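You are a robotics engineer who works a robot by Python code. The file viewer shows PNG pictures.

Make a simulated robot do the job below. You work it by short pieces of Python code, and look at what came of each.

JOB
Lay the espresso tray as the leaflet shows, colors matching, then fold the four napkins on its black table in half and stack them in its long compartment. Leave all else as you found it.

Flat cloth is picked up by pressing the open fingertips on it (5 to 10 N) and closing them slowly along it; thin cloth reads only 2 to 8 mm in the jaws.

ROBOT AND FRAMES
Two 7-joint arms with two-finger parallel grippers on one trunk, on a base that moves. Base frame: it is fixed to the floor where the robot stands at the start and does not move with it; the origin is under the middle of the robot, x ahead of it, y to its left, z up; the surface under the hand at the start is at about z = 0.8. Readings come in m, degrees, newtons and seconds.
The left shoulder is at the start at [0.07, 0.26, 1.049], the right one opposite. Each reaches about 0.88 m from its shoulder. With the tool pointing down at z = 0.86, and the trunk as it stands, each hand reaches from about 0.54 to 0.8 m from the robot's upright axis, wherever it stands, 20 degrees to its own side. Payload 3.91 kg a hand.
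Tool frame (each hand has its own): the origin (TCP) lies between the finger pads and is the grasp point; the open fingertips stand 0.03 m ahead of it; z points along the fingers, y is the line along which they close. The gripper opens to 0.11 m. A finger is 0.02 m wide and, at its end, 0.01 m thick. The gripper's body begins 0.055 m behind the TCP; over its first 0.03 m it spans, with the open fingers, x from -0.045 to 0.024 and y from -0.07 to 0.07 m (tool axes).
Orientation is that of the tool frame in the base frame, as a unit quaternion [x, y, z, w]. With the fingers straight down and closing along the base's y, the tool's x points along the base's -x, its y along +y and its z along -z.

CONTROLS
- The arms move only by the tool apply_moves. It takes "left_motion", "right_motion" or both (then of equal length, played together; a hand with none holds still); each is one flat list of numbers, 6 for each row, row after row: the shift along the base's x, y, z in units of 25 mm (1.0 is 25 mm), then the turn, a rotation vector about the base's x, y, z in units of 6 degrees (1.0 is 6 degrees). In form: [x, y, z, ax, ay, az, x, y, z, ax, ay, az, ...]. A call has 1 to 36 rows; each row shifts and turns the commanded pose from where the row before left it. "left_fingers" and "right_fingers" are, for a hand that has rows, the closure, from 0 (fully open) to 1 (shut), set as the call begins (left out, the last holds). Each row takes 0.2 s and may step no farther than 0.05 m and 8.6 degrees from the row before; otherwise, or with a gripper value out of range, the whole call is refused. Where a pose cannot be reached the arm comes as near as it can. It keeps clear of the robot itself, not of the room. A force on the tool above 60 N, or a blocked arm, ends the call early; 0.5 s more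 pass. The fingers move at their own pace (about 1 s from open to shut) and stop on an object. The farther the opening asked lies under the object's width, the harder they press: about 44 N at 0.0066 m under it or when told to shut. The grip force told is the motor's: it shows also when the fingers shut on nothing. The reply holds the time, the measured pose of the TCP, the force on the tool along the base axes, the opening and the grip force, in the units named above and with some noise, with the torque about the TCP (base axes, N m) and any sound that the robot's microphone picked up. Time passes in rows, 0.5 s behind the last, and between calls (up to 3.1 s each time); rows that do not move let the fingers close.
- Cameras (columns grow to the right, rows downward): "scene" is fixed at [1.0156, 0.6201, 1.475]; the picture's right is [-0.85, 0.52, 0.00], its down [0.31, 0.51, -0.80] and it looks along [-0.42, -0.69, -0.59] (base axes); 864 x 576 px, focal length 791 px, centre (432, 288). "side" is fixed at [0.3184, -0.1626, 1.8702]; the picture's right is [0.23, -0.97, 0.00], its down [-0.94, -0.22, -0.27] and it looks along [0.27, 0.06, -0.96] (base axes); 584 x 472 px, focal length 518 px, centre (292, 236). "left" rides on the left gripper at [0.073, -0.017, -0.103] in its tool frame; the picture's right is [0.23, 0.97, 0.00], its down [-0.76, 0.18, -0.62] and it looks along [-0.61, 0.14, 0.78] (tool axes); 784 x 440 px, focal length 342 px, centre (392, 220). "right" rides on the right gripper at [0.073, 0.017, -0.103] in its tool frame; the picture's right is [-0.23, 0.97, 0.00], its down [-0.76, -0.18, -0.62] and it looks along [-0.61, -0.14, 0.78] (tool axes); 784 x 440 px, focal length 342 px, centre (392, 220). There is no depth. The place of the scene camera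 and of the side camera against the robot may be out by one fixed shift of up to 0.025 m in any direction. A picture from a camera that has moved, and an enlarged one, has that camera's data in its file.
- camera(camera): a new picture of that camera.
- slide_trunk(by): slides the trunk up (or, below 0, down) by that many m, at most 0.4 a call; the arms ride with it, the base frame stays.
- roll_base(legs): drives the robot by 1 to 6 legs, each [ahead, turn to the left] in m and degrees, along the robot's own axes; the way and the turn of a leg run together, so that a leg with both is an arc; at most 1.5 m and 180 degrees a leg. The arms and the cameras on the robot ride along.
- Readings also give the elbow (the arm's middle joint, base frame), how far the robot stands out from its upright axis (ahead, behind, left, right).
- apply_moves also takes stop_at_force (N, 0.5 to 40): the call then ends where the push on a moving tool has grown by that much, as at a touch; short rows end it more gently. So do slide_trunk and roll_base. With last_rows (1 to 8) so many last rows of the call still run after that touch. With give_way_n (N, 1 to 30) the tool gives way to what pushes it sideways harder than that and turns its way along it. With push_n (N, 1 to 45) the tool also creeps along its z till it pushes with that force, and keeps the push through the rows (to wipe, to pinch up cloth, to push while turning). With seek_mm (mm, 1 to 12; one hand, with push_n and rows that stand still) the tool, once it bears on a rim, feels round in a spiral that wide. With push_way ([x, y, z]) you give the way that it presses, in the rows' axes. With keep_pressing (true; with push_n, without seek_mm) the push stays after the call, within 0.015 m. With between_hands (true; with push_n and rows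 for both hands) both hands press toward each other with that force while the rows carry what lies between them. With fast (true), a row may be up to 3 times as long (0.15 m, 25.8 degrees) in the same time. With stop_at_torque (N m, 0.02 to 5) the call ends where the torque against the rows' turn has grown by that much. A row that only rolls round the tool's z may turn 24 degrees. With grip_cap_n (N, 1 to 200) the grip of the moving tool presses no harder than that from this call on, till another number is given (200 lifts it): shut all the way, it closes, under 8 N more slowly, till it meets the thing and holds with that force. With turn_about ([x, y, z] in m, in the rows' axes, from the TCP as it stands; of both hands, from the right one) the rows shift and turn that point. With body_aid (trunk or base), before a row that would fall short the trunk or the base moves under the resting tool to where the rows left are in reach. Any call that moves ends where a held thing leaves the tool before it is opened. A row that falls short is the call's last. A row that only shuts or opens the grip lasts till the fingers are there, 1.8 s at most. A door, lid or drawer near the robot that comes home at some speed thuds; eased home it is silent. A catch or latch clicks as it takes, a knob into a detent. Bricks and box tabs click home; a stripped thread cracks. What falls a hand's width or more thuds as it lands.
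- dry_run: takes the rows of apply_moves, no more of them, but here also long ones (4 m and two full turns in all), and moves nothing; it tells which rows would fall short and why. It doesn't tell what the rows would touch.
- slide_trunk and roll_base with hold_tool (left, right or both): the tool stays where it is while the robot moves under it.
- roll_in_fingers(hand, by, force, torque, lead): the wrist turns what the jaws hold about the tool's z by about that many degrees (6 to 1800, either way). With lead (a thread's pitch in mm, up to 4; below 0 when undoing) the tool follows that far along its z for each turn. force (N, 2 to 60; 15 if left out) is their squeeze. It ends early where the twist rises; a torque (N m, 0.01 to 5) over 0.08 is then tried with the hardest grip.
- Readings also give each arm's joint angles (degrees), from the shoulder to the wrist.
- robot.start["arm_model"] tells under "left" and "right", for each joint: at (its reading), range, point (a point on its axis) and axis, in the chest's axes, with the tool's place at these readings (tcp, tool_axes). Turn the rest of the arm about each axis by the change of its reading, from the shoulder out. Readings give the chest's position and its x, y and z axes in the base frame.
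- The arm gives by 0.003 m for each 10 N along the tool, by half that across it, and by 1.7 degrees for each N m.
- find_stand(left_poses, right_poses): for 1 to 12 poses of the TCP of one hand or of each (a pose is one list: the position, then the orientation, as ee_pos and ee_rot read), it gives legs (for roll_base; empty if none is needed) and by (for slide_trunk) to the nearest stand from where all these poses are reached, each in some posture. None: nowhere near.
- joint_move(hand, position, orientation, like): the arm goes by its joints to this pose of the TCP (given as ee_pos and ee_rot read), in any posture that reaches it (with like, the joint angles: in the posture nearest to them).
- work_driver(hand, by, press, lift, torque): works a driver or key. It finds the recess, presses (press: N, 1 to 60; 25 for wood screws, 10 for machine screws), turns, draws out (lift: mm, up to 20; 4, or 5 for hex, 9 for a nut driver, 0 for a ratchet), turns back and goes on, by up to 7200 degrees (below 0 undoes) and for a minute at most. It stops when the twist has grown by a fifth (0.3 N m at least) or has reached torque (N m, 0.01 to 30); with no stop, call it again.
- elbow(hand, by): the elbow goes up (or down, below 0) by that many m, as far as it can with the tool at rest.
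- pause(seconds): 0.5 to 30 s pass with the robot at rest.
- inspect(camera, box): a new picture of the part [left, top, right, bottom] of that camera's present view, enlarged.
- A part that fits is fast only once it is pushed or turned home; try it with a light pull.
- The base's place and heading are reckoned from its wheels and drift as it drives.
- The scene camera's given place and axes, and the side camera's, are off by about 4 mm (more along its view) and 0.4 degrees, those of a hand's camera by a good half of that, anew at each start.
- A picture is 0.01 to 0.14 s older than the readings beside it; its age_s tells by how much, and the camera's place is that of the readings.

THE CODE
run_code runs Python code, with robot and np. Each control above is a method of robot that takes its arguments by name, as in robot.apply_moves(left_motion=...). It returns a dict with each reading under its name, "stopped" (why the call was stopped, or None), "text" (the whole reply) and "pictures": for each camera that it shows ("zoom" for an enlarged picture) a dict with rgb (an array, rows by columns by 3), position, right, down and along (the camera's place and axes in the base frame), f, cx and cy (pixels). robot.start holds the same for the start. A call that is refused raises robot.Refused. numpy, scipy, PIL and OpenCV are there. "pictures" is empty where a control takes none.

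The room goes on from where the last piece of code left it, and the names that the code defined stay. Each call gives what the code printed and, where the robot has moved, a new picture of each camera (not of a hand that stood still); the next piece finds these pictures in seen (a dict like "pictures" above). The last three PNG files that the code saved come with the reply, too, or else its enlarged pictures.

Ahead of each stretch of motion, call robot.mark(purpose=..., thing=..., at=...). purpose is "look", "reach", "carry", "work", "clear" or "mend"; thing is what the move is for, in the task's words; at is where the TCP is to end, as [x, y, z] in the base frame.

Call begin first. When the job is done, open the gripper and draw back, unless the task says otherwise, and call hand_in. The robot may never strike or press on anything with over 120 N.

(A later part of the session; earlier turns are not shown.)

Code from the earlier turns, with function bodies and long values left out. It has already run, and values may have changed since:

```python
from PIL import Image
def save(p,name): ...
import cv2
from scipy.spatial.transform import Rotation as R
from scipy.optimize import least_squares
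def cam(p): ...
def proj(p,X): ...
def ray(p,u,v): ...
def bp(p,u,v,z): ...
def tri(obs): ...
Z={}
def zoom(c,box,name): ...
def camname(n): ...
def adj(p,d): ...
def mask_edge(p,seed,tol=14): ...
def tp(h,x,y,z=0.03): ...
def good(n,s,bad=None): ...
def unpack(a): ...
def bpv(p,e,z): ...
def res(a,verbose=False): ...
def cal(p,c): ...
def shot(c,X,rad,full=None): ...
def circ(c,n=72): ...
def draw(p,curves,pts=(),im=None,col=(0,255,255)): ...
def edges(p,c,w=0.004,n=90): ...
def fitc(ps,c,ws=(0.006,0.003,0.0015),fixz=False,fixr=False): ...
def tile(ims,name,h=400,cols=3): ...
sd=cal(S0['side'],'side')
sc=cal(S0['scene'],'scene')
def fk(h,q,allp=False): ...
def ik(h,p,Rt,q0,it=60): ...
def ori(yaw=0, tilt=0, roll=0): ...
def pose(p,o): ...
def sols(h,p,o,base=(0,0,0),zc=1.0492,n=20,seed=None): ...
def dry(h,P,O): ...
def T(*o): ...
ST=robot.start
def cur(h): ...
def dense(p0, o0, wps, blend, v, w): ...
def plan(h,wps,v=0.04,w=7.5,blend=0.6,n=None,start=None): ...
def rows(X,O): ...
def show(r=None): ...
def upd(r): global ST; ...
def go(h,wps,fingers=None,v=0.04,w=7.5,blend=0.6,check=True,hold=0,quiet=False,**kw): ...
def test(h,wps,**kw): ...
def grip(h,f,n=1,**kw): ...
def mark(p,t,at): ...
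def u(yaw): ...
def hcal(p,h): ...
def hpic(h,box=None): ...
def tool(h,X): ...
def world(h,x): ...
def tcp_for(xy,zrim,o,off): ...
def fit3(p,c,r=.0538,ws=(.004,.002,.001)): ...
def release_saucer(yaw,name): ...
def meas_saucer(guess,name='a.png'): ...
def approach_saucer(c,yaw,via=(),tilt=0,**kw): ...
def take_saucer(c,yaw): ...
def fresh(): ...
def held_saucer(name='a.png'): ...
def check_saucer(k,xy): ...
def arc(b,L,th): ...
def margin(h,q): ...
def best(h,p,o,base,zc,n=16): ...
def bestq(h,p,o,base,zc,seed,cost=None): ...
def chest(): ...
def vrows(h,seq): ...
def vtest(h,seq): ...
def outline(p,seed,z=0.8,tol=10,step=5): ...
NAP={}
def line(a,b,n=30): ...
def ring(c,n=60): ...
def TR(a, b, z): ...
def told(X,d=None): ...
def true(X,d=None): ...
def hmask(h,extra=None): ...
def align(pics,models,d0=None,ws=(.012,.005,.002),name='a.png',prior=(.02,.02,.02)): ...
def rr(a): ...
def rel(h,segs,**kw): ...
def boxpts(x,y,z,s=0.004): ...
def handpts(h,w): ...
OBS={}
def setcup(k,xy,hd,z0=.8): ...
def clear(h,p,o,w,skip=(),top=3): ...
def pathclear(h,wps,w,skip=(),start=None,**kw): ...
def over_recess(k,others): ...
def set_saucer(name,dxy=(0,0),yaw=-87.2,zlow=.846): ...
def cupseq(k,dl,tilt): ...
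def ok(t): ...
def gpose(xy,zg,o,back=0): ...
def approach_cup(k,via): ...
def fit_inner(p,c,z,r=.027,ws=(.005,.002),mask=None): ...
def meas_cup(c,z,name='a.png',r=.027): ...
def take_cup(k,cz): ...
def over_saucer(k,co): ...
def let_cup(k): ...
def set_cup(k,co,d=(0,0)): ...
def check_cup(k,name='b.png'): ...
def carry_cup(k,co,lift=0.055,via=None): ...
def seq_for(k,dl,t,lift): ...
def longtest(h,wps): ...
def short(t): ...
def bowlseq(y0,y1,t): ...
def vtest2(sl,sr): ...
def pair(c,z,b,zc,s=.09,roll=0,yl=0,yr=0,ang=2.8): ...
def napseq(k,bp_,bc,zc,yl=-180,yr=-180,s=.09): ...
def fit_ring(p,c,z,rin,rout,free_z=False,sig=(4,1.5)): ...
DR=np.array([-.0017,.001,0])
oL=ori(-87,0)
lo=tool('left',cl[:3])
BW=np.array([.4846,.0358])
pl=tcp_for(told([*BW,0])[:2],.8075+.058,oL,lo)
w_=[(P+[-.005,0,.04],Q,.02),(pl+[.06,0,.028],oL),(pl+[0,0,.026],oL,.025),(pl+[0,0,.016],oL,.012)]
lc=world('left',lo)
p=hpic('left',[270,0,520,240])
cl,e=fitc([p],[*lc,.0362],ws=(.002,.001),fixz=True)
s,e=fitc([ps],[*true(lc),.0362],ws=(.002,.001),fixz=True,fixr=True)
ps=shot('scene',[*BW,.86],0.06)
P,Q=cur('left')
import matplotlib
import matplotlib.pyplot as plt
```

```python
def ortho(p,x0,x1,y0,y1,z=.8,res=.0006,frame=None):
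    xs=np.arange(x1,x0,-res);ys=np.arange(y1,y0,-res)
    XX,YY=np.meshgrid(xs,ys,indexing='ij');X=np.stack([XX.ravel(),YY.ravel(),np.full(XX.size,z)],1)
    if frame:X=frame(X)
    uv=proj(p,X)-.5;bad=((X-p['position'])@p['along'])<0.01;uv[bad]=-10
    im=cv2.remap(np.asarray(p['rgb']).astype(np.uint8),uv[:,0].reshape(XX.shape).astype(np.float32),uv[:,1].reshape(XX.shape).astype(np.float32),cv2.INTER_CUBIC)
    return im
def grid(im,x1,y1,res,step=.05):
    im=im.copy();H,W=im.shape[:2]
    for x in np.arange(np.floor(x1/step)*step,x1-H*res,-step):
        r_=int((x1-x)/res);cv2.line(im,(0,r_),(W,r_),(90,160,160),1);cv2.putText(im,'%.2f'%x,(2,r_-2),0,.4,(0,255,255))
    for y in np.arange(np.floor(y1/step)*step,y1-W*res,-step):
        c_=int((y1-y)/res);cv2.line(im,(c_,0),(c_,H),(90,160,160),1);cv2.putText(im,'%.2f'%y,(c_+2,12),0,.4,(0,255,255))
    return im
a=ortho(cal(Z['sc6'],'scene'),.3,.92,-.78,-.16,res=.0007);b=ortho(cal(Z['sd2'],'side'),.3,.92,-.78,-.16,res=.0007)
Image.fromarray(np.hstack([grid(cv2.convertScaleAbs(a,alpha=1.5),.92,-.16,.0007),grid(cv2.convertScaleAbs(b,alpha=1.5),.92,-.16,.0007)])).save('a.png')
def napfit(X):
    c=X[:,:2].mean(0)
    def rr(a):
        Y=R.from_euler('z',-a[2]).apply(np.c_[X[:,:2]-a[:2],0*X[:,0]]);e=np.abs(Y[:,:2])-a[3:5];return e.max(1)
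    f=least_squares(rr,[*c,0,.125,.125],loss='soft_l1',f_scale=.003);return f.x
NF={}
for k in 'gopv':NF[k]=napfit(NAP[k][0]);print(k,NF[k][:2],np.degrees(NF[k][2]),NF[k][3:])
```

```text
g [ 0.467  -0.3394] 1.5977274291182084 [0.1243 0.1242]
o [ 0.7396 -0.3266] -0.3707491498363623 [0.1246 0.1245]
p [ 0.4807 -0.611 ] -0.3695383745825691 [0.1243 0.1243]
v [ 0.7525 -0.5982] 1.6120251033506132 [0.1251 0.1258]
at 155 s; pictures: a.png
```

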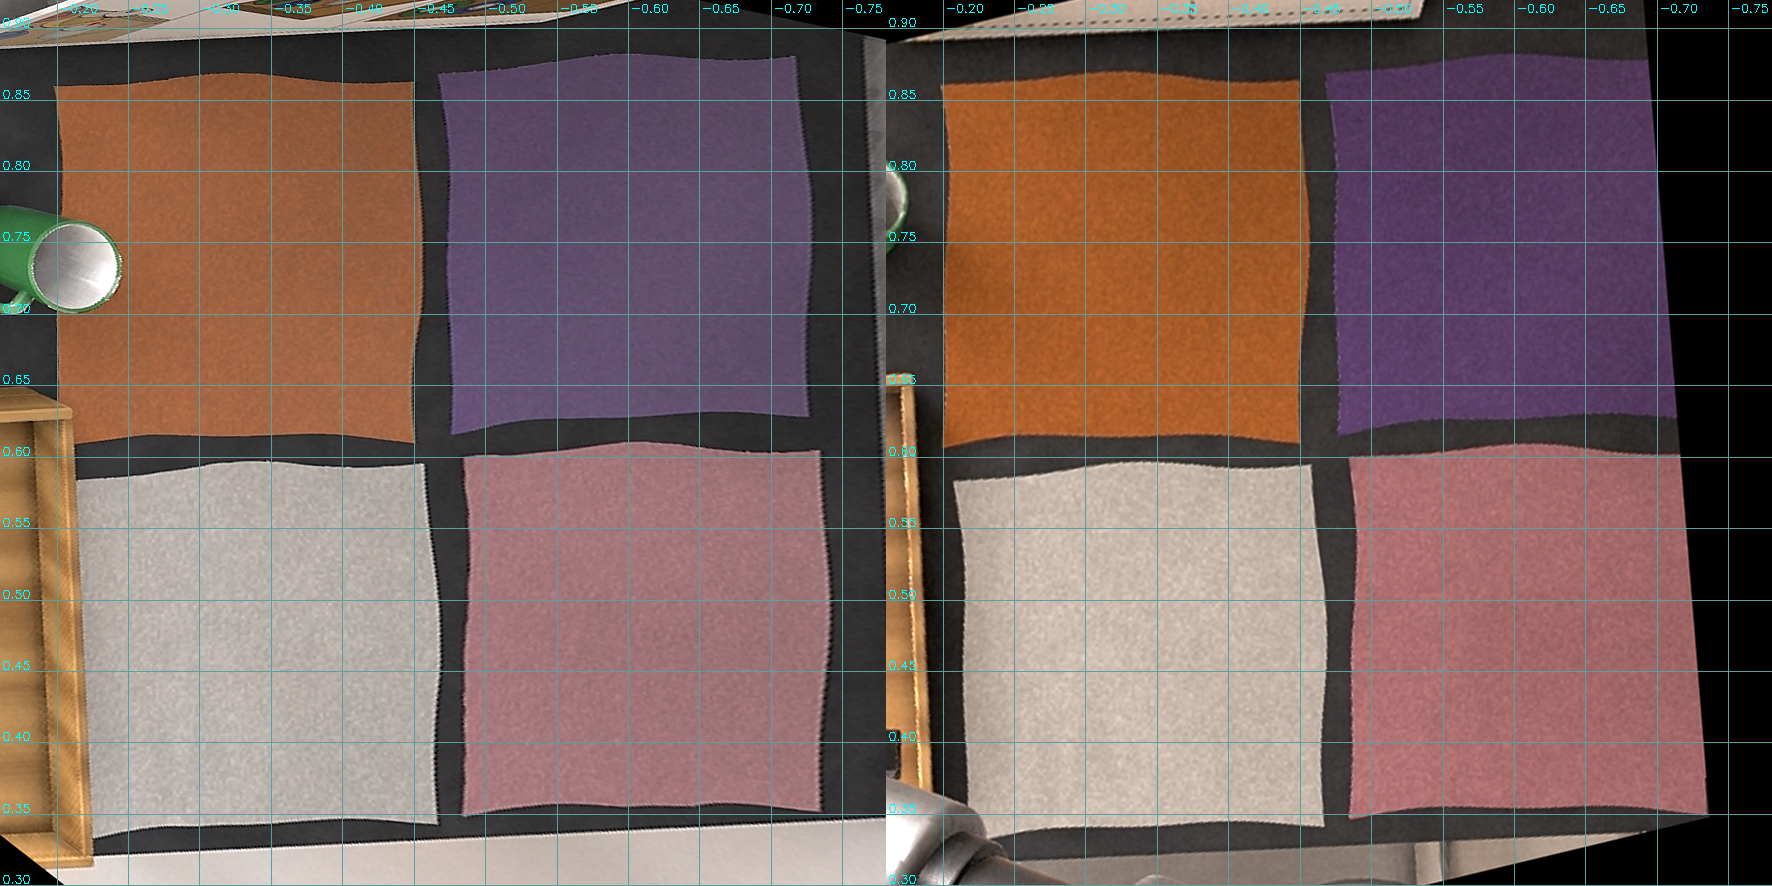

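```python
for uu,vv in[(205,391),(100,316),(0,245)]:
    d=ray(sc,uu,vv)
    f=lambda t:(sc['position']+d*t)
    from scipy.optimize import brentq
    t=brentq(lambda t:f(t)[1]-(-.111+0.048*(f(t)[0]-.888)),.3,2);print('leaflet edge',f(t))
d=ray(sd,574,22);t=brentq(lambda t:(sd['position']+d*t)[1]-(-.533+0.048*((sd['position']+d*t)[0]-.91)),.3,2);print('top',sd['position']+d*t)
NC={k:NF[k][:2] for k in NF};NA={k:np.degrees(NF[k][2]) for k in NF}
def intro(b,zc): 
    c=np.array(b[:2])+0.47*u(b[2])[:2]
    return [pair(c,1.03,b,zc,yl=-110,yr=-110,s=.16,ang=b[2]+60*0+30),pair(c,1.0,b,zc,yl=-180,yr=-180,s=.11,ang=10)]
def layseq(b,zc,s=.09):
    kw=dict(yl=-180,yr=-180,s=s)
    return [pair((.496,-.22),.99,b,zc,**kw),pair((.488,-.035),.98,b,zc,**kw),pair((.488,-.04),.85,b,zc,**kw),pair((.488,-.04),.85,b,zc,roll=-20,**kw),pair((.49,-.08),.93,b,zc,**kw),pair((.494,-.155),.845,b,zc,roll=25,**kw)]
def t2(S):
    t=vtest2([a for a,b in S],[b for a,b in S])
    if 'every row' in t:return 'ok'
    import re
    return ' || '.join(l[:5]+re.sub(r' \(1 is at the shoulder\)','',l[l.find('row'):l.find(';',l.find('short by'))])[:110] for l in t.split('\n'))
for b in[(0.012,.049,-30.7),(0.04,.08,-30),(0.03,.06,-20),(0.06,.03,-15),(0.02,.1,-40),(-.03,.075,-30.4),(0.05,0,-10),(0,0,-15)]:
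  for z_ in(1.315,1.2):
    print(b,z_,t2(intro(b,z_)+layseq(b,z_)))
```

```text
leaflet edge [ 0.8875 -0.111   0.8002]
leaflet edge [ 0.9753 -0.1068  0.9558]
leaflet edge [ 1.0393 -0.1037  1.0685]
top [ 1.0715 -0.5252  1.0497]
(0.012, 0.049, -30.7) 1.315 left row 8 (row 8: joint 3 at its end; short by 0.026 m and 6.0 degrees || rightrow 6, 7 (row 6: the arm would meet the robot's body; short by 0.0 m and 15.0 degrees
(0.012, 0.049, -30.7) 1.2 left row 8 (row 8: joint 3 at its end; short by 0.008 m and 2.0 degrees || rightrow 6, 7 (row 6: joint 2, 5 at its end; short by 0.001 m and 14.0 degrees
(0.04, 0.08, -30) 1.315 left row 8 (row 8: joint 3 at its end; short by 0.031 m and 7.0 degrees || rightrow 6 (row 6: joint 2, 5 at its end; short by 0.001 m and 5.0 degrees
(0.04, 0.08, -30) 1.2 left row 8 (row 8: joint 2, 3 at its end; short by 0.015 m and 3.0 degrees || rightrow 6 (row 6: joint 2, 5 at its end; short by 0.001 m and 6.0 degrees
(0.03, 0.06, -20) 1.315 left row 3, 8 (row 3: joint 2 at its end; short by 0.015 m and 1.0 degrees
(0.03, 0.06, -20) 1.2 left row 3, 8 (row 3: joint 2 at its end; short by 0.009 m and 0.0 degrees
(0.06, 0.03, -15) 1.315 left row 3, 8 (row 3: joint 2 at its end; short by 0.013 m and 1.0 degrees
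(0.06, 0.03, -15) 1.2 left row 3, 8 (row 3: joint 2 at its end; short by 0.007 m and 0.0 degrees
(0.02, 0.1, -40) 1.315 left row 8 (row 8: joint 3 at its end; short by 0.021 m and 4.0 degrees || rightrow 6, 7 (row 6: the arm would meet the robot's body; short by 0.0 m and 18.0 degrees
(0.02, 0.1, -40) 1.2 left row 8 (row 8: joint 3 at its end; short by 0.004 m and 1.0 degrees || rightrow 6, 7 (row 6: joint 2, 5 at its end; short by 0.002 m and 16.0 degrees
(-0.03, 0.075, -30.4) 1.315 left row 8 (row 8: joint 3 at its end; short by 0.054 m and 11.0 degrees || rightrow 6, 7 (row 6: joint 2 at its end; short by 0.0 m and 15.0 degrees
(-0.03, 0.075, -30.4) 1.2 left row 8 (row 8: joint 3 at its end; short by 0.039 m and 9.0 degrees || rightrow 6, 7 (row 6: joint 2, 5 at its end; short by 0.001 m and 12.0 degrees
(0.05, 0, -10) 1.315 left row 3, 8 (row 3: joint 2 at its end; short by 0.028 m and 1.0 degrees
(0.05, 0, -10) 1.2 left row 3, 8 (row 3: joint 2 at its end; short by 0.025 m and 1.0 degrees
(0, 0, -15) 1.315 left row 3, 8 (row 3: joint 2 at its end; short by 0.009 m and 1.0 degrees || rightrow 6 (row 6: joint 2, 5 at its end; short by 0.002 m and 4.0 degrees
(0, 0, -15) 1.2 left row 8 (row 8: joint 2, 3 at its end; short by 0.04 m and 9.0 degrees || rightrow 6 (row 6: joint 2, 5 at its end; short by 0.001 m and 3.0 degrees
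at 155 s; pictures: scene, side
```

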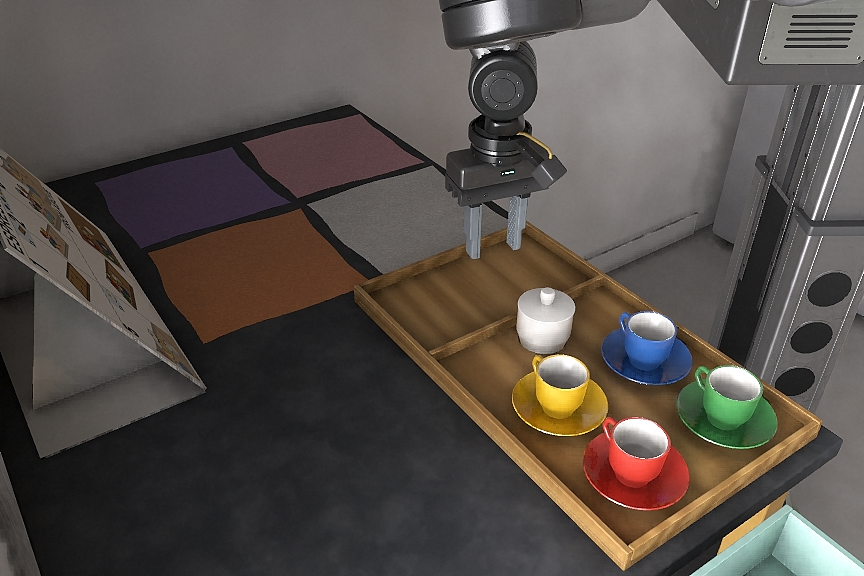

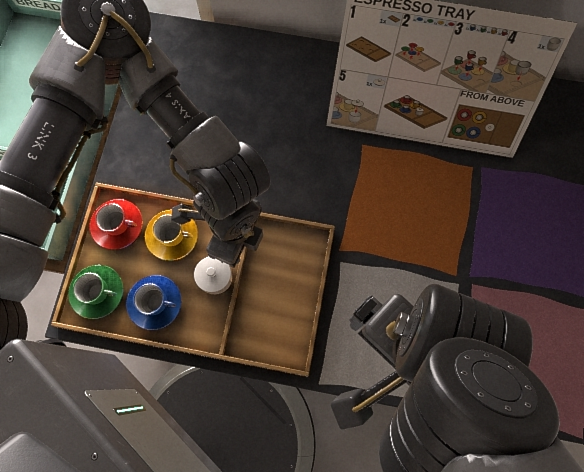

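```python
p=zoom('scene',[690,150,864,330],'sc20');p=cal(p,'scene')
bD=(0.0991,-0.0021,-30.4)
def rb(b,x): return np.r_[np.array(b[:2])+R.from_euler('z',b[2],degrees=True).apply([x[0],x[1],0])[:2],x[2]]
cur_=[np.array([rb(bD,[xf,s*w,z]) for z in np.linspace(.6,.9,30)]) for xf,w in[(-.05,.1)] for s in(-1,1)]
im=draw(p,cur_);im=draw(p,[np.array([rb(bD,[0,s*.1,z]) for z in np.linspace(.6,.9,30)]) for s in(-1,1)],im=im,col=(255,0,0))
Image.fromarray(im).save('a.png')
pr_=hpic('right')
for uu,vv in[(178,3),(283,86)]:print('skirting',bp(pr_,uu,vv,0),bp(pr_,uu,vv,.08))
print('table corner',bp(pr_,208,194,.8))
print(ST['stands out'])
```

```text
skirting [-0.0899 -0.868   0.    ] [-0.0668 -0.831   0.08  ]
skirting [ 0.3288 -0.8367  0.    ] [ 0.3281 -0.8016  0.08  ]
table corner [ 0.3438 -0.7887  0.8   ]
[0.48, 0.28, 0.5, 0.39]
at 155 s; pictures: sc20.png, a.png
```

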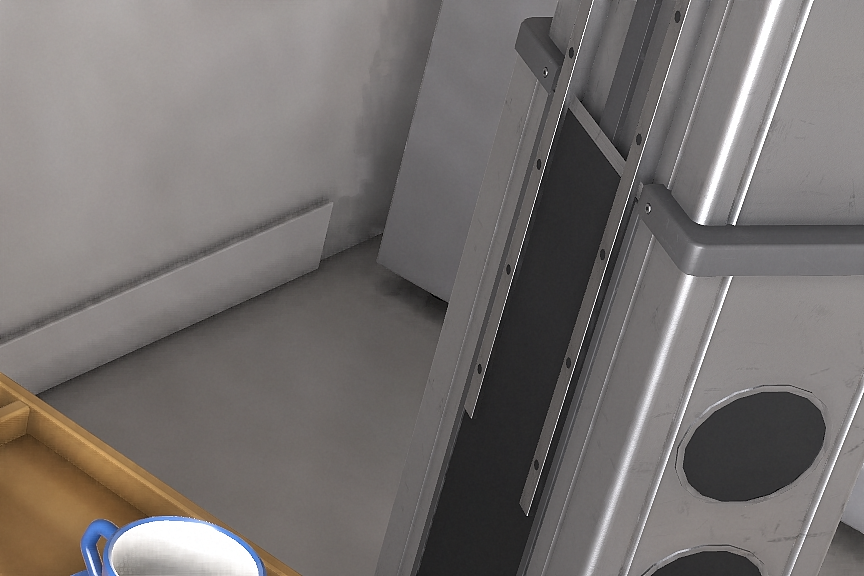

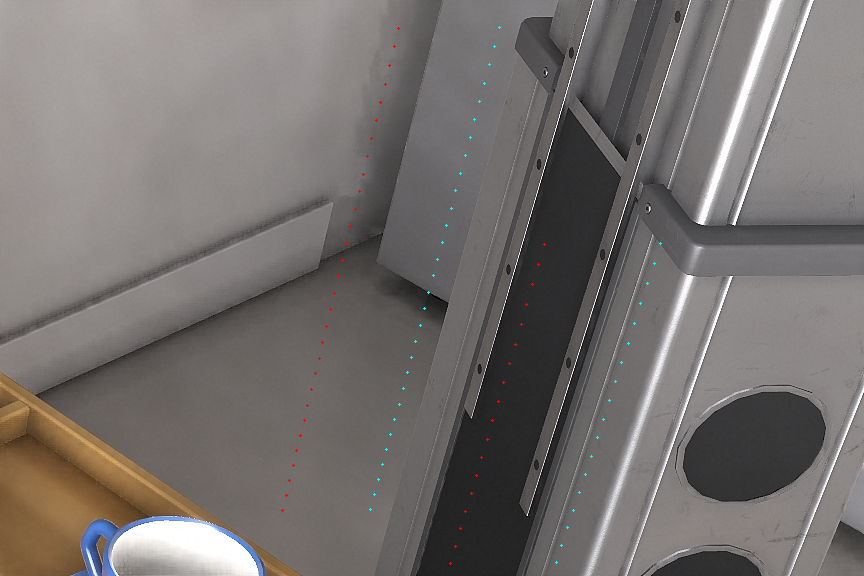

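```python
def pickseq(k,b,zc,s=.09):
    kw=dict(yl=-180,yr=-180,s=s,ang=NA[k])
    return [pair(NC[k],.93,b,zc,**kw),pair(NC[k],.828,b,zc,**kw),pair(NC[k],1.0,b,zc,**kw)]
def lay1(b,zc,s=.09,roll=-25):
    kw=dict(yl=-180,yr=-180,s=s)
    return [pair((.494,-.17),.97,b,zc,**kw),pair((.49,-.09),.90,b,zc,roll=roll/2,**kw),pair((.488,-.025),.845,b,zc,roll=roll,**kw),pair((.488,-.01),.90,b,zc,roll=roll,**kw),pair((.49,-.1),.95,b,zc,**kw)]
def colclear(b):
    pts_=[rb(b,[-.063,.095,0]),rb(b,[-.063,-.095,0]),rb(b,[-.26,.095,0])]
    return round(min((0.2927+(0.3454-q[1])*0.0525)-q[0] for q in pts_),3),round(np.hypot(b[0]-.32,b[1]-.285)-.28,3)
for zc in(1.2,1.28):
  for b in[arc(bD,-.07,8),arc(bD,-.1,10),arc(bD,-.05,12),arc(bD,-.08,15),arc(bD,-.12,5),(.06,.07,-22),(.05,.1,-25)]:
    print(zc,np.round(b,3),colclear(b),t2(intro(b,zc)+lay1(b,zc)))
  for b in[bD,arc(bD,0,-8),arc(bD,.03,0)]:
    print(zc,'grey',np.round(b,3),t2(intro(b,zc)+pickseq('g',b,zc)))
```

```text
1.2 [  0.036   0.029 -22.4  ] (np.float64(0.289), np.float64(0.102)) rightrow 5, 6, 7 (row 5: joint 2, 5 at its end; short by 0.05 m and 7.0 degrees
1.2 [  0.009   0.041 -20.4  ] (np.float64(0.32), np.float64(0.116)) rightrow 5, 6 (row 5: joint 2, 5 at its end; short by 0.037 m and 5.0 degrees
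1.2 [  0.054   0.019 -18.4  ] (np.float64(0.28), np.float64(0.097)) rightrow 5, 6 (row 5: joint 2, 5 at its end; short by 0.041 m and 6.0 degrees
1.2 [  0.026   0.029 -15.4  ] (np.float64(0.314), np.float64(0.11)) rightrow 5, 6 (row 5: joint 2, 5 at its end; short by 0.023 m and 4.0 degrees
1.2 [ -0.007   0.054 -25.4  ] (np.float64(0.325), np.float64(0.12)) rightrow 5, 6, 7 (row 5: joint 2, 5 at its end; short by 0.051 m and 7.0 degrees
1.2 [  0.06   0.07 -22.  ] (np.float64(0.264), np.float64(0.057)) rightrow 5, 6 (row 5: joint 2, 5 at its end; short by 0.024 m and 4.0 degrees
1.2 [  0.05   0.1  -25.  ] (np.float64(0.267), np.float64(0.047)) rightrow 5, 6 (row 5: joint 2, 5 at its end; short by 0.017 m and 3.0 degrees
1.2 grey [  0.099  -0.002 -30.4  ] ok
1.2 grey [  0.099  -0.002 -38.4  ] ok
1.2 grey [  0.125  -0.017 -30.4  ] ok
1.28 [  0.036   0.029 -22.4  ] (np.float64(0.289), np.float64(0.102)) rightrow 5, 6, 7 (row 5: joint 2, 5 at its end; short by 0.051 m and 7.0 degrees
1.28 [  0.009   0.041 -20.4  ] (np.float64(0.32), np.float64(0.116)) rightrow 5, 6 (row 5: joint 2, 5 at its end; short by 0.038 m and 6.0 degrees
1.28 [  0.054   0.019 -18.4  ] (np.float64(0.28), np.float64(0.097)) rightrow 5, 6, 7 (row 5: joint 2, 5 at its end; short by 0.043 m and 6.0 degrees
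1.28 [  0.026   0.029 -15.4  ] (np.float64(0.314), np.float64(0.11)) rightrow 5, 6 (row 5: joint 2, 5 at its end; short by 0.026 m and 4.0 degrees
1.28 [ -0.007   0.054 -25.4  ] (np.float64(0.325), np.float64(0.12)) rightrow 5, 6, 7 (row 5: joint 2, 5 at its end; short by 0.053 m and 8.0 degrees
1.28 [  0.06   0.07 -22.  ] (np.float64(0.264), np.float64(0.057)) rightrow 5, 6 (row 5: joint 2, 5 at its end; short by 0.026 m and 4.0 degrees
1.28 [  0.05   0.1  -25.  ] (np.float64(0.267), np.float64(0.047)) rightrow 5, 6 (row 5: joint 2, 5 at its end; short by 0.019 m and 3.0 degrees
1.28 grey [  0.099  -0.002 -30.4  ] ok
1.28 grey [  0.099  -0.002 -38.4  ] ok
1.28 grey [  0.125  -0.017 -30.4  ] ok
at 155 s; pictures: scene, side
```

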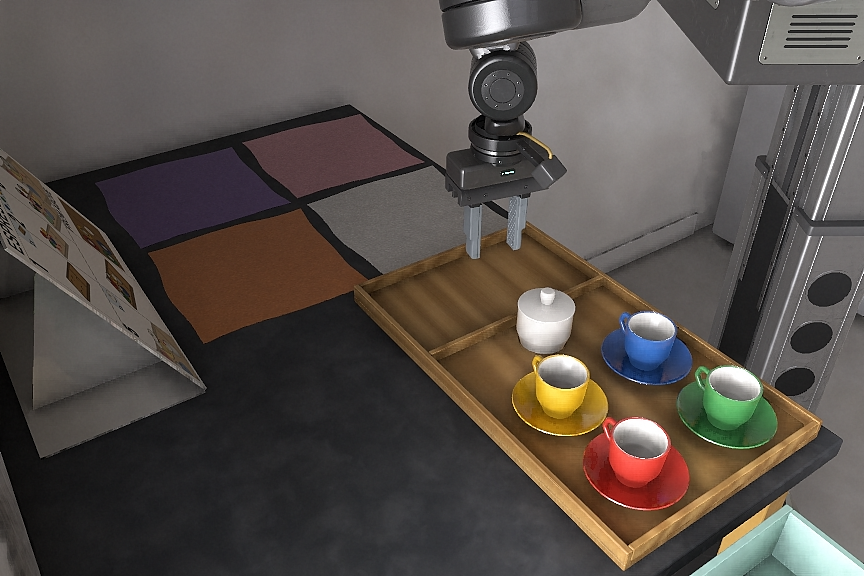

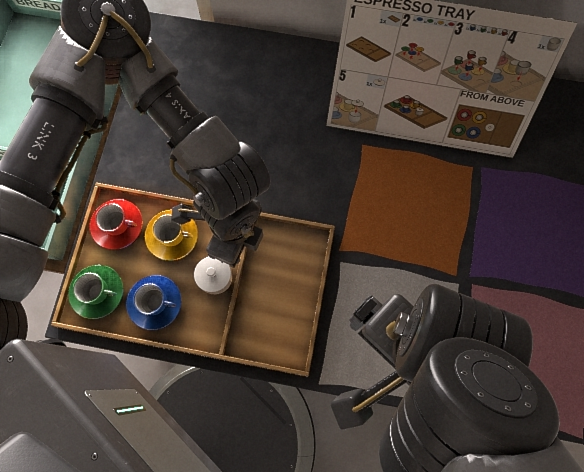

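```python
def lay2(b,zc,s=.09,roll=25):
    kw=dict(yl=-180,yr=-180,s=s)
    return [pair((.494,-.15),.99,b,zc,**kw),pair((.488,-.03),.975,b,zc,**kw),pair((.49,-.09),.93,b,zc,roll=roll/2,**kw),pair((.494,-.165),.842,b,zc,roll=roll,**kw),pair((.495,-.2),.92,b,zc,roll=roll,**kw)]
zc=1.22
for th in(-10,-18,-26):
  for x in(0.02,0.07,0.12):
    print(th,x,[(y,'1' if t2(intro(b,zc)+lay1(b,zc,roll=-18))=='ok' else '-','2' if t2(intro(b,zc)+lay2(b,zc))=='ok' else '-') for y in(-.02,.02,.06,.1) for b in[(x,y,th)]])
```

```text
-10 0.02 [(-0.02, '-', '-'), (0.02, '-', '-'), (0.06, '-', '-'), (0.1, '-', '-')]
-10 0.07 [(-0.02, '-', '-'), (0.02, '1', '-'), (0.06, '-', '-'), (0.1, '-', '-')]
-10 0.12 [(-0.02, '-', '-'), (0.02, '-', '-'), (0.06, '-', '-'), (0.1, '-', '-')]
-18 0.02 [(-0.02, '-', '-'), (0.02, '-', '-'), (0.06, '1', '-'), (0.1, '-', '-')]
-18 0.07 [(-0.02, '-', '-'), (0.02, '-', '-'), (0.06, '1', '-'), (0.1, '1', '-')]
-18 0.12 [(-0.02, '-', '-'), (0.02, '-', '-'), (0.06, '-', '-'), (0.1, '1', '-')]
-26 0.02 [(-0.02, '-', '-'), (0.02, '-', '-'), (0.06, '-', '-'), (0.1, '-', '-')]
-26 0.07 [(-0.02, '-', '2'), (0.02, '-', '-'), (0.06, '-', '-'), (0.1, '1', '-')]
-26 0.12 [(-0.02, '-', '-'), (0.02, '-', '-'), (0.06, '-', '-'), (0.1, '-', '-')]
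at 155 s; pictures: scene, side
```

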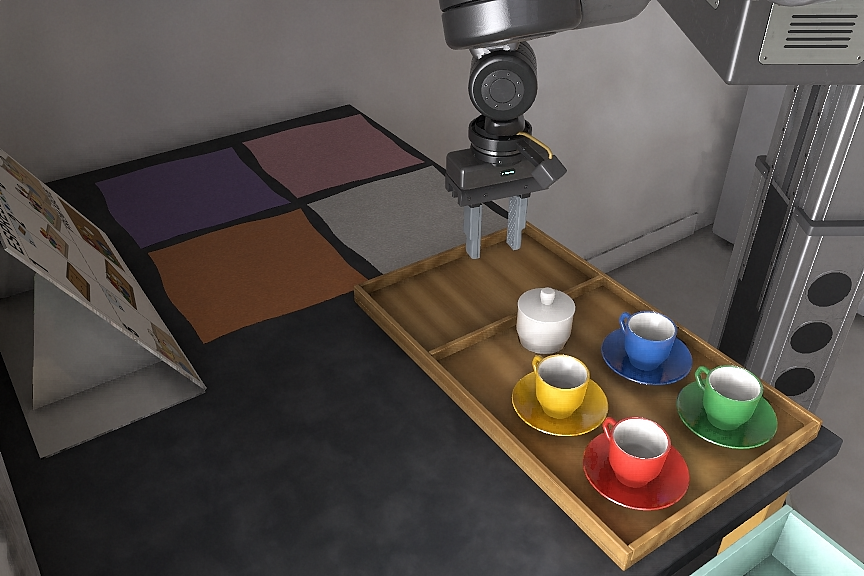

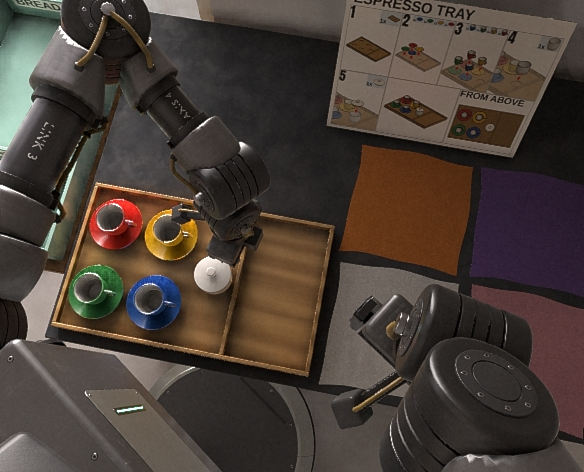

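```python
for b in[(.07,.08,-20),(.07,-.02,-26),(.1,0,-30.4),(.08,-.03,-22),(.1,-.05,-25),(.05,-.04,-30)]:
    for zc in(1.12,1.22,1.32):
        print(b,zc,'| 1:',t2(intro(b,zc)+lay1(b,zc,roll=-18))[:90],'| 2:',t2(intro(b,zc)+lay2(b,zc))[:200])
```

```text
(0.07, 0.08, -20) 1.12 | 1: ok | 2: left row 6, 7 (row 6: joint 2, 5 at its end; short by 0.069 m and 8.0 degrees
(0.07, 0.08, -20) 1.22 | 1: ok | 2: left row 6, 7 (row 6: joint 2, 5 at its end; short by 0.074 m and 8.0 degrees
(0.07, 0.08, -20) 1.32 | 1: ok | 2: left row 6, 7 (row 6: joint 2 at its end; short by 0.088 m and 9.0 degrees
(0.07, -0.02, -26) 1.12 | 1: rightrow 5, 6, 7 (row 5: the arm would meet the robot's body; short by 0.084 m and 9.0 deg | 2: ok
(0.07, -0.02, -26) 1.22 | 1: rightrow 5, 6, 7 (row 5: joint 2, 5 at its end; short by 0.079 m and 9.0 degrees | 2: ok
(0.07, -0.02, -26) 1.32 | 1: rightrow 5, 6, 7 (row 5: joint 2, 5 at its end; short by 0.076 m and 9.0 degrees | 2: ok
(0.1, 0, -30.4) 1.12 | 1: rightrow 5, 6, 7 (row 5: joint 2, 5 at its end; short by 0.073 m and 8.0 degrees | 2: ok
(0.1, 0, -30.4) 1.22 | 1: rightrow 5, 6, 7 (row 5: joint 2, 5 at its end; short by 0.083 m and 9.0 degrees | 2: rightrow 4 (row 4: joint 2, 5 at its end; short by 0.004 m and 0.0 degrees
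(0.1, 0, -30.4) 1.32 | 1: rightrow 5, 6, 7 (row 5: joint 2, 5 at its end; short by 0.08 m and 9.0 degrees | 2: rightrow 4 (row 4: joint 2, 5 at its end; short by 0.006 m and 0.0 degrees
(0.08, -0.03, -22) 1.12 | 1: rightrow 5, 6, 7 (row 5: joint 2, 5 at its end; short by 0.062 m and 7.0 degrees | 2: left row 7 (row 7: the arm would meet the robot's body; short by 0.009 m and 0.0 degrees
(0.08, -0.03, -22) 1.22 | 1: rightrow 5, 6, 7 (row 5: joint 2, 5 at its end; short by 0.07 m and 8.0 degrees | 2: ok
(0.08, -0.03, -22) 1.32 | 1: rightrow 5, 6, 7 (row 5: joint 2, 5 at its end; short by 0.069 m and 8.0 degrees | 2: left row 7 (row 7: joint 2, 3 at its end; short by 0.064 m and 0.0 degrees
(0.1, -0.05, -25) 1.12 | 1: rightrow 4, 5, 6, 7 (row 4: joint 2 at its end; short by 0.012 m and 1.0 degrees | 2: rightrow 4 (row 4: the arm would meet the robot's body; short by 0.02 m and 0.0 degrees
(0.1, -0.05, -25) 1.22 | 1: rightrow 4, 5, 6, 7 (row 4: joint 2, 5 at its end; short by 0.014 m and 1.0 degrees | 2: rightrow 4 (row 4: joint 2, 5 at its end; short by 0.025 m and 0.0 degrees
(0.1, -0.05, -25) 1.32 | 1: rightrow 4, 5, 6, 7 (row 4: joint 2, 5 at its end; short by 0.013 m and 1.0 degrees | 2: rightrow 4 (row 4: joint 2, 5 at its end; short by 0.029 m and 0.0 degrees
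(0.05, -0.04, -30) 1.12 | 1: rightrow 4, 5, 6, 7 (row 4: the arm would meet the robot's body; short by 0.035 m and 3.0  | 2: rightrow 4 (row 4: the arm would meet the robot's body; short by 0.049 m and 0.0 degrees
(0.05, -0.04, -30) 1.22 | 1: rightrow 4, 5, 6, 7 (row 4: joint 2, 5 at its end; short by 0.029 m and 3.0 degrees | 2: rightrow 4 (row 4: joint 2, 5 at its end; short by 0.045 m and 0.0 degrees
(0.05, -0.04, -30) 1.32 | 1: rightrow 4, 5, 6, 7 (row 4: joint 2, 5 at its end; short by 0.029 m and 3.0 degrees | 2: rightrow 4 (row 4: joint 2, 5 at its end; short by 0.049 m and 0.0 degrees
at 155 s; pictures: scene, side
```

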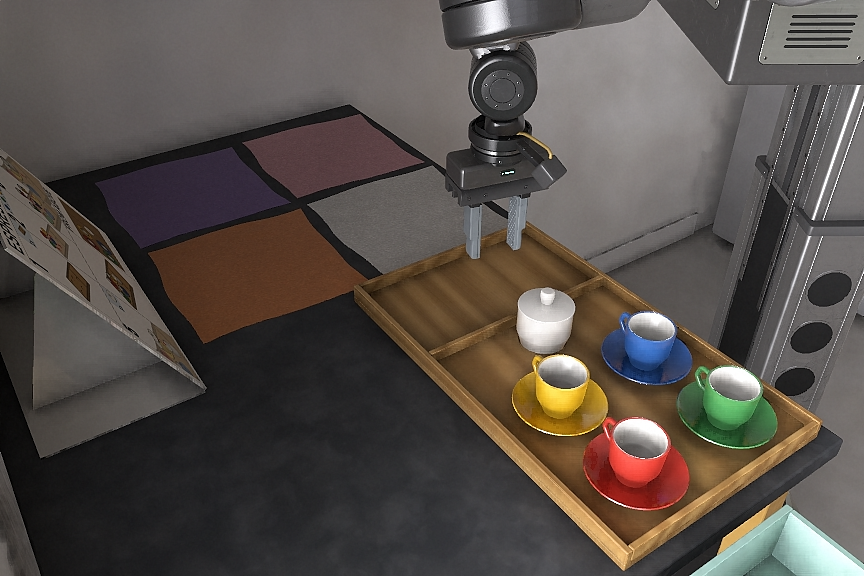

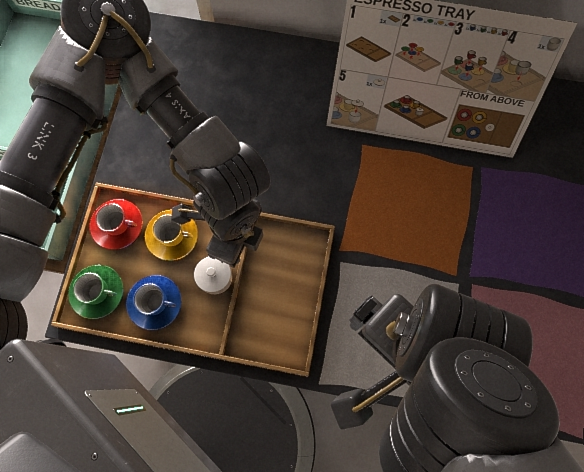

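```python
def lay2(b,zc,s=.09,roll=25):
    kw=dict(yl=-180,yr=-180,s=s)
    return [pair((.494,-.2),1.0,b,zc,roll=roll/2,**kw),pair((.488,-.02),.98,b,zc,roll=roll,**kw),pair((.49,-.09),.93,b,zc,roll=roll,**kw),pair((.494,-.17),.84,b,zc,roll=roll,**kw),pair((.495,-.2),.92,b,zc,roll=roll,**kw)]
for zc in(1.2,1.26):
    print(zc,'grey+lay',t2(intro(bD,zc)+pickseq('g',bD,zc)+lay2(bD,zc)),'| roll30',t2(intro(bD,zc)+lay2(bD,zc,roll=32)))
    for k,cands in{'o':[(.1,0),(.14,0),(.17,0),(.14,-8)],'p':[(.1,-25),(.15,-20),(.2,-20),(.2,-30),(.15,-35),(.25,-20)],'v':[(.2,-25),(.25,-30),(.27,-35),(.3,-45),(.25,-40),(.3,-55)]}.items():
        for L,th in cands:
            b=arc(bD,L,th);print('  ',k,L,th,np.round(b,3),colclear(b),t2(intro(b,zc)+pickseq(k,b,zc))[:170])
```

```text
1.2 grey+lay ok | roll30 ok
   o 0.1 0 [  0.185  -0.053 -30.4  ] (np.float64(0.129), np.float64(0.084)) left row 4, 5 (row 4: joint 3 at its end; short by 0.102 m and 0.0 degrees
   o 0.14 0 [  0.22   -0.073 -30.4  ] (np.float64(0.095), np.float64(0.092)) ok
   o 0.17 0 [  0.246  -0.088 -30.4  ] (np.float64(0.07), np.float64(0.1)) ok
   o 0.14 -8 [  0.215  -0.081 -38.4  ] (np.float64(0.085), np.float64(0.101)) ok
   p 0.1 -25 [  0.172  -0.07  -55.4  ] (np.float64(0.095), np.float64(0.104)) left row 4, 5 (row 4: joint 3 at its end; short by 0.102 m and 0.0 degrees
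   p 0.15 -20 [  0.213  -0.099 -50.4  ] (np.float64(0.065), np.float64(0.119)) left row 4, 5 (row 4: joint 2 at its end; short by 0.084 m and 0.0 degrees
   p 0.2 -20 [  0.251  -0.131 -50.4  ] (np.float64(0.028), np.float64(0.142)) ok
   p 0.2 -30 [  0.238  -0.143 -60.4  ] (np.float64(0.024), np.float64(0.156)) ok
   p 0.15 -35 [  0.198  -0.112 -65.4  ] (np.float64(0.053), np.float64(0.135)) ok
   p 0.25 -20 [  0.289  -0.163 -50.4  ] (np.float64(-0.008), np.float64(0.169)) ok
   v 0.2 -25 [  0.244  -0.137 -55.4  ] (np.float64(0.026), np.float64(0.149)) left row 4, 5 (row 4: joint 3 at its end; short by 0.102 m and 0.0 degrees || rightrow 3, 4, 5 (row 3: joint 2 at its end; short by 0.022 m and 1.0 degrees
   v 0.25 -30 [  0.273  -0.178 -60.4  ] (np.float64(-0.009), np.float64(0.185)) rightrow 3, 4, 5 (row 3: joint 2 at its end; short by 0.026 m and 1.0 degrees
   v 0.27 -35 [  0.277  -0.199 -65.4  ] (np.float64(-0.021), np.float64(0.206)) rightrow 3, 4, 5 (row 3: joint 2, 5 at its end; short by 0.056 m and 1.0 degrees
   v 0.3 -45 [  0.275  -0.235 -75.4  ] (np.float64(-0.033), np.float64(0.242)) rightrow 3, 4, 5 (row 3: joint 2, 5 at its end; short by 0.135 m and 3.0 degrees
   v 0.25 -40 [  0.255  -0.191 -70.4  ] (np.float64(-0.008), np.float64(0.2)) rightrow 3, 4, 5 (row 3: joint 2, 5 at its end; short by 0.115 m and 3.0 degrees
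   v 0.3 -55 [  0.252  -0.247 -85.4  ] (np.float64(-0.022), np.float64(0.256)) rightrow 3, 4, 5 (row 3: joint 2, 5 at its end; short by 0.231 m and 4.0 degrees
1.26 grey+lay ok | roll30 ok
   o 0.1 0 [  0.185  -0.053 -30.4  ] (np.float64(0.129), np.float64(0.084)) left row 3, 4, 5 (row 3: joint 3 at its end; short by 0.008 m and 1.0 degrees
   o 0.14 0 [  0.22   -0.073 -30.4  ] (np.float64(0.095), np.float64(0.092)) ok
   o 0.17 0 [  0.246  -0.088 -30.4  ] (np.float64(0.07), np.float64(0.1)) ok
   o 0.14 -8 [  0.215  -0.081 -38.4  ] (np.float64(0.085), np.float64(0.101)) ok
   p 0.1 -25 [  0.172  -0.07  -55.4  ] (np.float64(0.095), np.float64(0.104)) left row 3, 4, 5 (row 3: joint 2, 3 at its end; short by 0.009 m and 0.0 degrees
   p 0.15 -20 [  0.213  -0.099 -50.4  ] (np.float64(0.065), np.float64(0.119)) left row 3, 4, 5 (row 3: joint 2, 3 at its end; short by 0.005 m and 0.0 degrees
   p 0.2 -20 [  0.251  -0.131 -50.4  ] (np.float64(0.028), np.float64(0.142)) ok
   p 0.2 -30 [  0.238  -0.143 -60.4  ] (np.float64(0.024), np.float64(0.156)) ok
   p 0.15 -35 [  0.198  -0.112 -65.4  ] (np.float64(0.053), np.float64(0.135)) ok
   p 0.25 -20 [  0.289  -0.163 -50.4  ] (np.float64(-0.008), np.float64(0.169)) ok
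   v 0.2 -25 [  0.244  -0.137 -55.4  ] (np.float64(0.026), np.float64(0.149)) left row 3, 4, 5 (row 3: joint 3 at its end; short by 0.009 m and 0.0 degrees || rightrow 3, 4, 5 (row 3: joint 2 at its end; short by 0.028 m and 1.0 degrees
   v 0.25 -30 [  0.273  -0.178 -60.4  ] (np.float64(-0.009), np.float64(0.185)) rightrow 3, 4, 5 (row 3: joint 2 at its end; short by 0.03 m and 1.0 degrees
   v 0.27 -35 [  0.277  -0.199 -65.4  ] (np.float64(-0.021), np.float64(0.206)) rightrow 3, 4, 5 (row 3: joint 2 at its end; short by 0.061 m and 1.0 degrees
   v 0.3 -45 [  0.275  -0.235 -75.4  ] (np.float64(-0.033), np.float64(0.242)) rightrow 3, 4, 5 (row 3: joint 2, 5 at its end; short by 0.139 m and 3.0 degrees
   v 0.25 -40 [  0.255  -0.191 -70.4  ] (np.float64(-0.008), np.float64(0.2)) rightrow 3, 4, 5 (row 3: joint 2, 5 at its end; short by 0.117 m and 3.0 degrees
   v 0.3 -55 [  0.252  -0.247 -85.4  ] (np.float64(-0.022), np.float64(0.256)) rightrow 3, 4, 5 (row 3: joint 2, 5 at its end; short by 0.236 m and 4.0 degrees
at 155 s; pictures: scene, side
```

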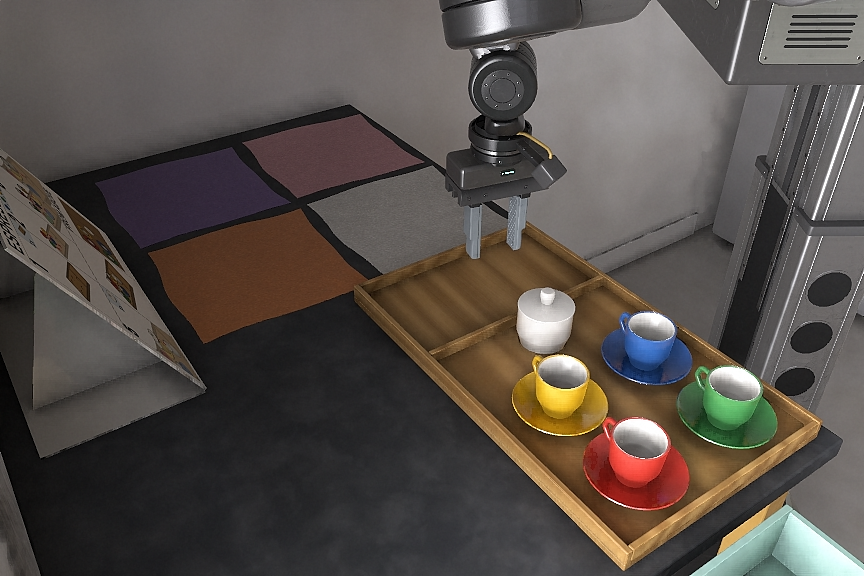

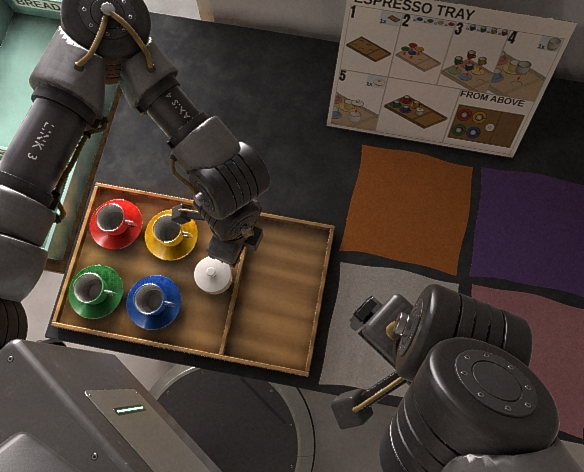

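```python
def plan2(wl,wr,v=0.04,w=7.5,blend=0.6):
    n=max(len(plan(h,x,v,w,blend)[0])-1 for h,x in(('left',wl),('right',wr)))
    return [plan(h,x,v,w,blend,n=n) for h,x in(('left',wl),('right',wr))]
def go2(wl,wr,fingers=None,v=0.04,w=7.5,blend=0.6,check=True,hold=0,quiet=False,dry=False,**kw):
    (XL,OL),(XR,OR)=plan2(wl,wr,v,w,blend)
    a=dict(left_motion=rows(XL,OL)+[0.0]*6*hold,right_motion=rows(XR,OR)+[0.0]*6*hold)
    if check or dry:
        t=robot.dry_run(**a)['text']
        if dry:print(len(XL)-1,'rows;',t[:400]);return (XL,OL),(XR,OR)
        if 'every row is in reach' not in t: raise RuntimeError(t)
    if fingers is not None:a['left_fingers']=a['right_fingers']=fingers
    r=upd(robot.apply_moves(**a,**kw))
    if not quiet or r['stopped']:show(r);print('elbows',r['left_elbow'],r['right_elbow'])
    return r
def pr(c,z,ang,roll=0,s=.09):
    # told-frame poses of left and right TCP for a true-frame centre c
    a=ang+np.degrees(DR[2]);d=s*u(a);c=told([c[0],c[1],z]);o=R.from_rotvec(np.radians(roll)*u(a))*ori(a-180)
    return (c+d,o),(c-d,o)
L_,R_=pr(NC['g'],.95,NA['g'])
wl=[([.565,-.12,.975],ori(-130)),L_];wr=[([.36,-.33,1.08],ori(-150)),R_]
go2(wl,wr,dry=True,v=.045,w=8.3)
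print(pathclear('left',wl,.045))
mark('reach','grey napkin',pr(NC['g'],.83,NA['g'])[0][0])
go2(wl,wr,fingers=0.59,v=.045,w=8.3)
```

```text
20 rows; every row is in reach
[('knob', 56.9), ('bowl', 63.4), ('wR', 107.4), ('wD', 112.0)]
left [ 0.5555 -0.3356  0.9498] ypr [-178.6    0.2    0.2] F [0.4, 0.6, 0.0] T [-0.08, 0.06, -0.01] w 0.0435 g 0.1 [90.8, -18.3, -124.3, 52.4, -61.7, 20.6, 17.6]
right [ 0.3752 -0.3421  0.9491] ypr [-178.2   -0.3   -0. ] F [0.0, -0.2, 0.1] T [0.01, -0.01, -0.01] w 0.045 g 0.0 [96.7, 17.5, -124.6, 118.8, -58.1, -8.9, -25.5]
t: 159.7 | left joints allow a turn about the tool's z of: [210.0, -170.0] | right joints allow a turn about the tool's z of: [200.0, -150.0] | robot x, y, heading: [0.0991, -0.0021, -30.4] | chest position: [0.0968, 0.0, 1.3163]
elbows [0.52, -0.112, 1.304] [0.298, -0.523, 1.342]
at 160 s; pictures: scene, right, left, side
```

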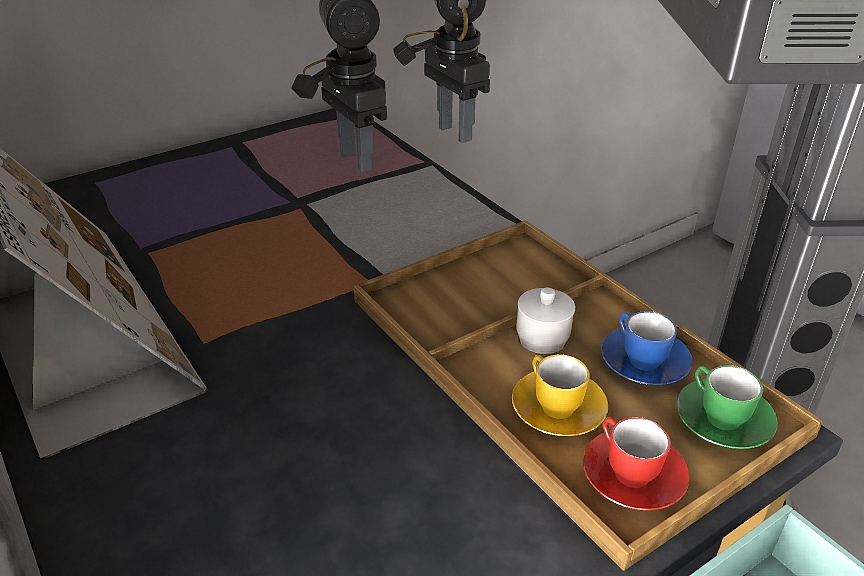

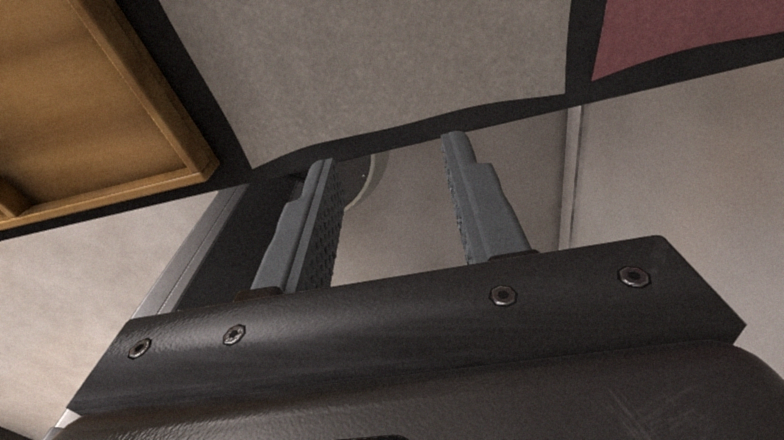

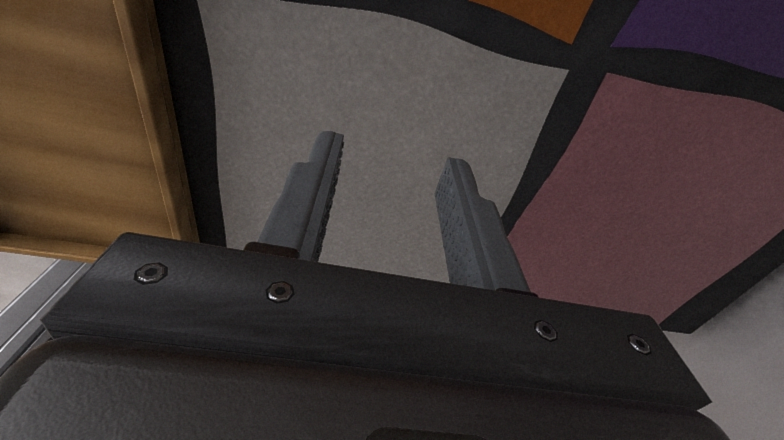

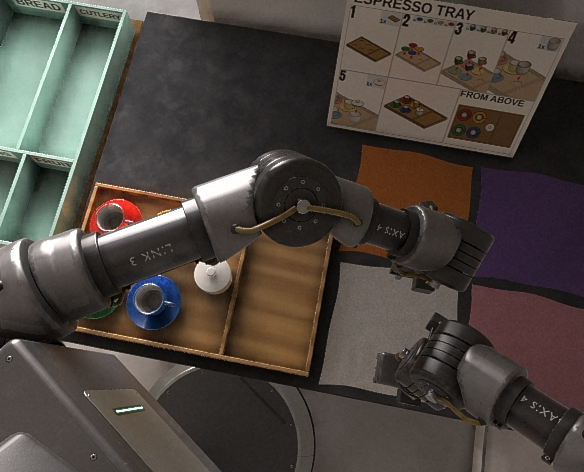

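```python
def hmask2(h):
    m=np.zeros((440,784),np.uint8)
    P=np.array([(0,440),(0,360),(40,315),(120,228),(240,238),(290,155),(315,122),(352,128),(330,255),(438,265),(428,190),(448,150),(475,155),(540,285),(660,310),(720,410),(745,440)])
    if h=='right':P=P*[-1,1]+[784,0]
    cv2.fillPoly(m,[P],1);return m
def drift2(keys,name='a.png'):
    pl_=hpic('left');pr_=hpic('right');M=[NAP[k] for k in keys]
    d1=align([(pl_,hmask2('left'))],M,name=None,prior=(.02,.02,.005));d2=align([(pr_,hmask2('right'))],M,name=None,prior=(.02,.02,.005))
    return align([(pl_,hmask2('left')),(pr_,hmask2('right'))],M,name=name,prior=(.02,.02,.005))
DR=drift2('gopv')
r=upd(robot.slide_trunk(by=-0.085));show()
L_,R_=pr(NC['g'],.837,NA['g'])
go2([(*L_,0.015)],[(*R_,0.015)],blend=0.4)
```

```text
drift mm,mm,deg [0.1 2.8] -0.04 n 155 med 0.42
drift mm,mm,deg [-2.   5.5] 0.23 n 80 med 0.29
drift mm,mm,deg [-0.5  2.8] 0.02 n 224 med 0.46
left [ 0.5551 -0.3361  0.8657] ypr [-178.5    0.2    0.2] F [0.1, 0.3, -0.2] T [-0.04, 0.02, 0.0] w 0.0435 g 0.0 [90.6, -18.3, -124.1, 52.2, -61.9, 20.5, 17.4]
right [ 0.3755 -0.3423  0.8648] ypr [-178.1   -0.2   -0. ] F [0.4, -0.2, 0.0] T [0.01, 0.03, -0.01] w 0.045 g 0.1 [96.7, 17.4, -124.7, 118.7, -58.0, -8.9, -25.6]
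t: 161.2 | robot x, y, heading: [0.0991, -0.0021, -30.4] | chest position: [0.0966, -0.0002, 1.2322]
left [ 0.5568 -0.3336  0.8368] ypr [-178.5   -0.3   -0.1] F [0.1, 0.3, -0.1] T [-0.05, 0.02, 0.0] w 0.0435 g 0.1 [86.4, -18.9, -123.5, 47.1, -63.0, 18.9, 13.4]
right [ 0.376  -0.3384  0.8371] ypr [-178.6    0.1    0.2] F [0.2, -0.4, 0.3] T [0.06, 0.02, -0.01] w 0.045 g 0.0 [93.3, 16.4, -125.6, 116.4, -57.1, -11.9, -26.2]
t: 162.3 | left joints allow a turn about the tool's z of: [200.0, -190.0] | right joints allow a turn about the tool's z of: [200.0, -150.0] | robot x, y, heading: [0.0991, -0.0021, -30.4] | chest position: [0.0967, -0.0003, 1.2297]
elbows [0.514, -0.114, 1.191] [0.304, -0.519, 1.233]
at 162 s; pictures: scene, right, left, side, a.png
```

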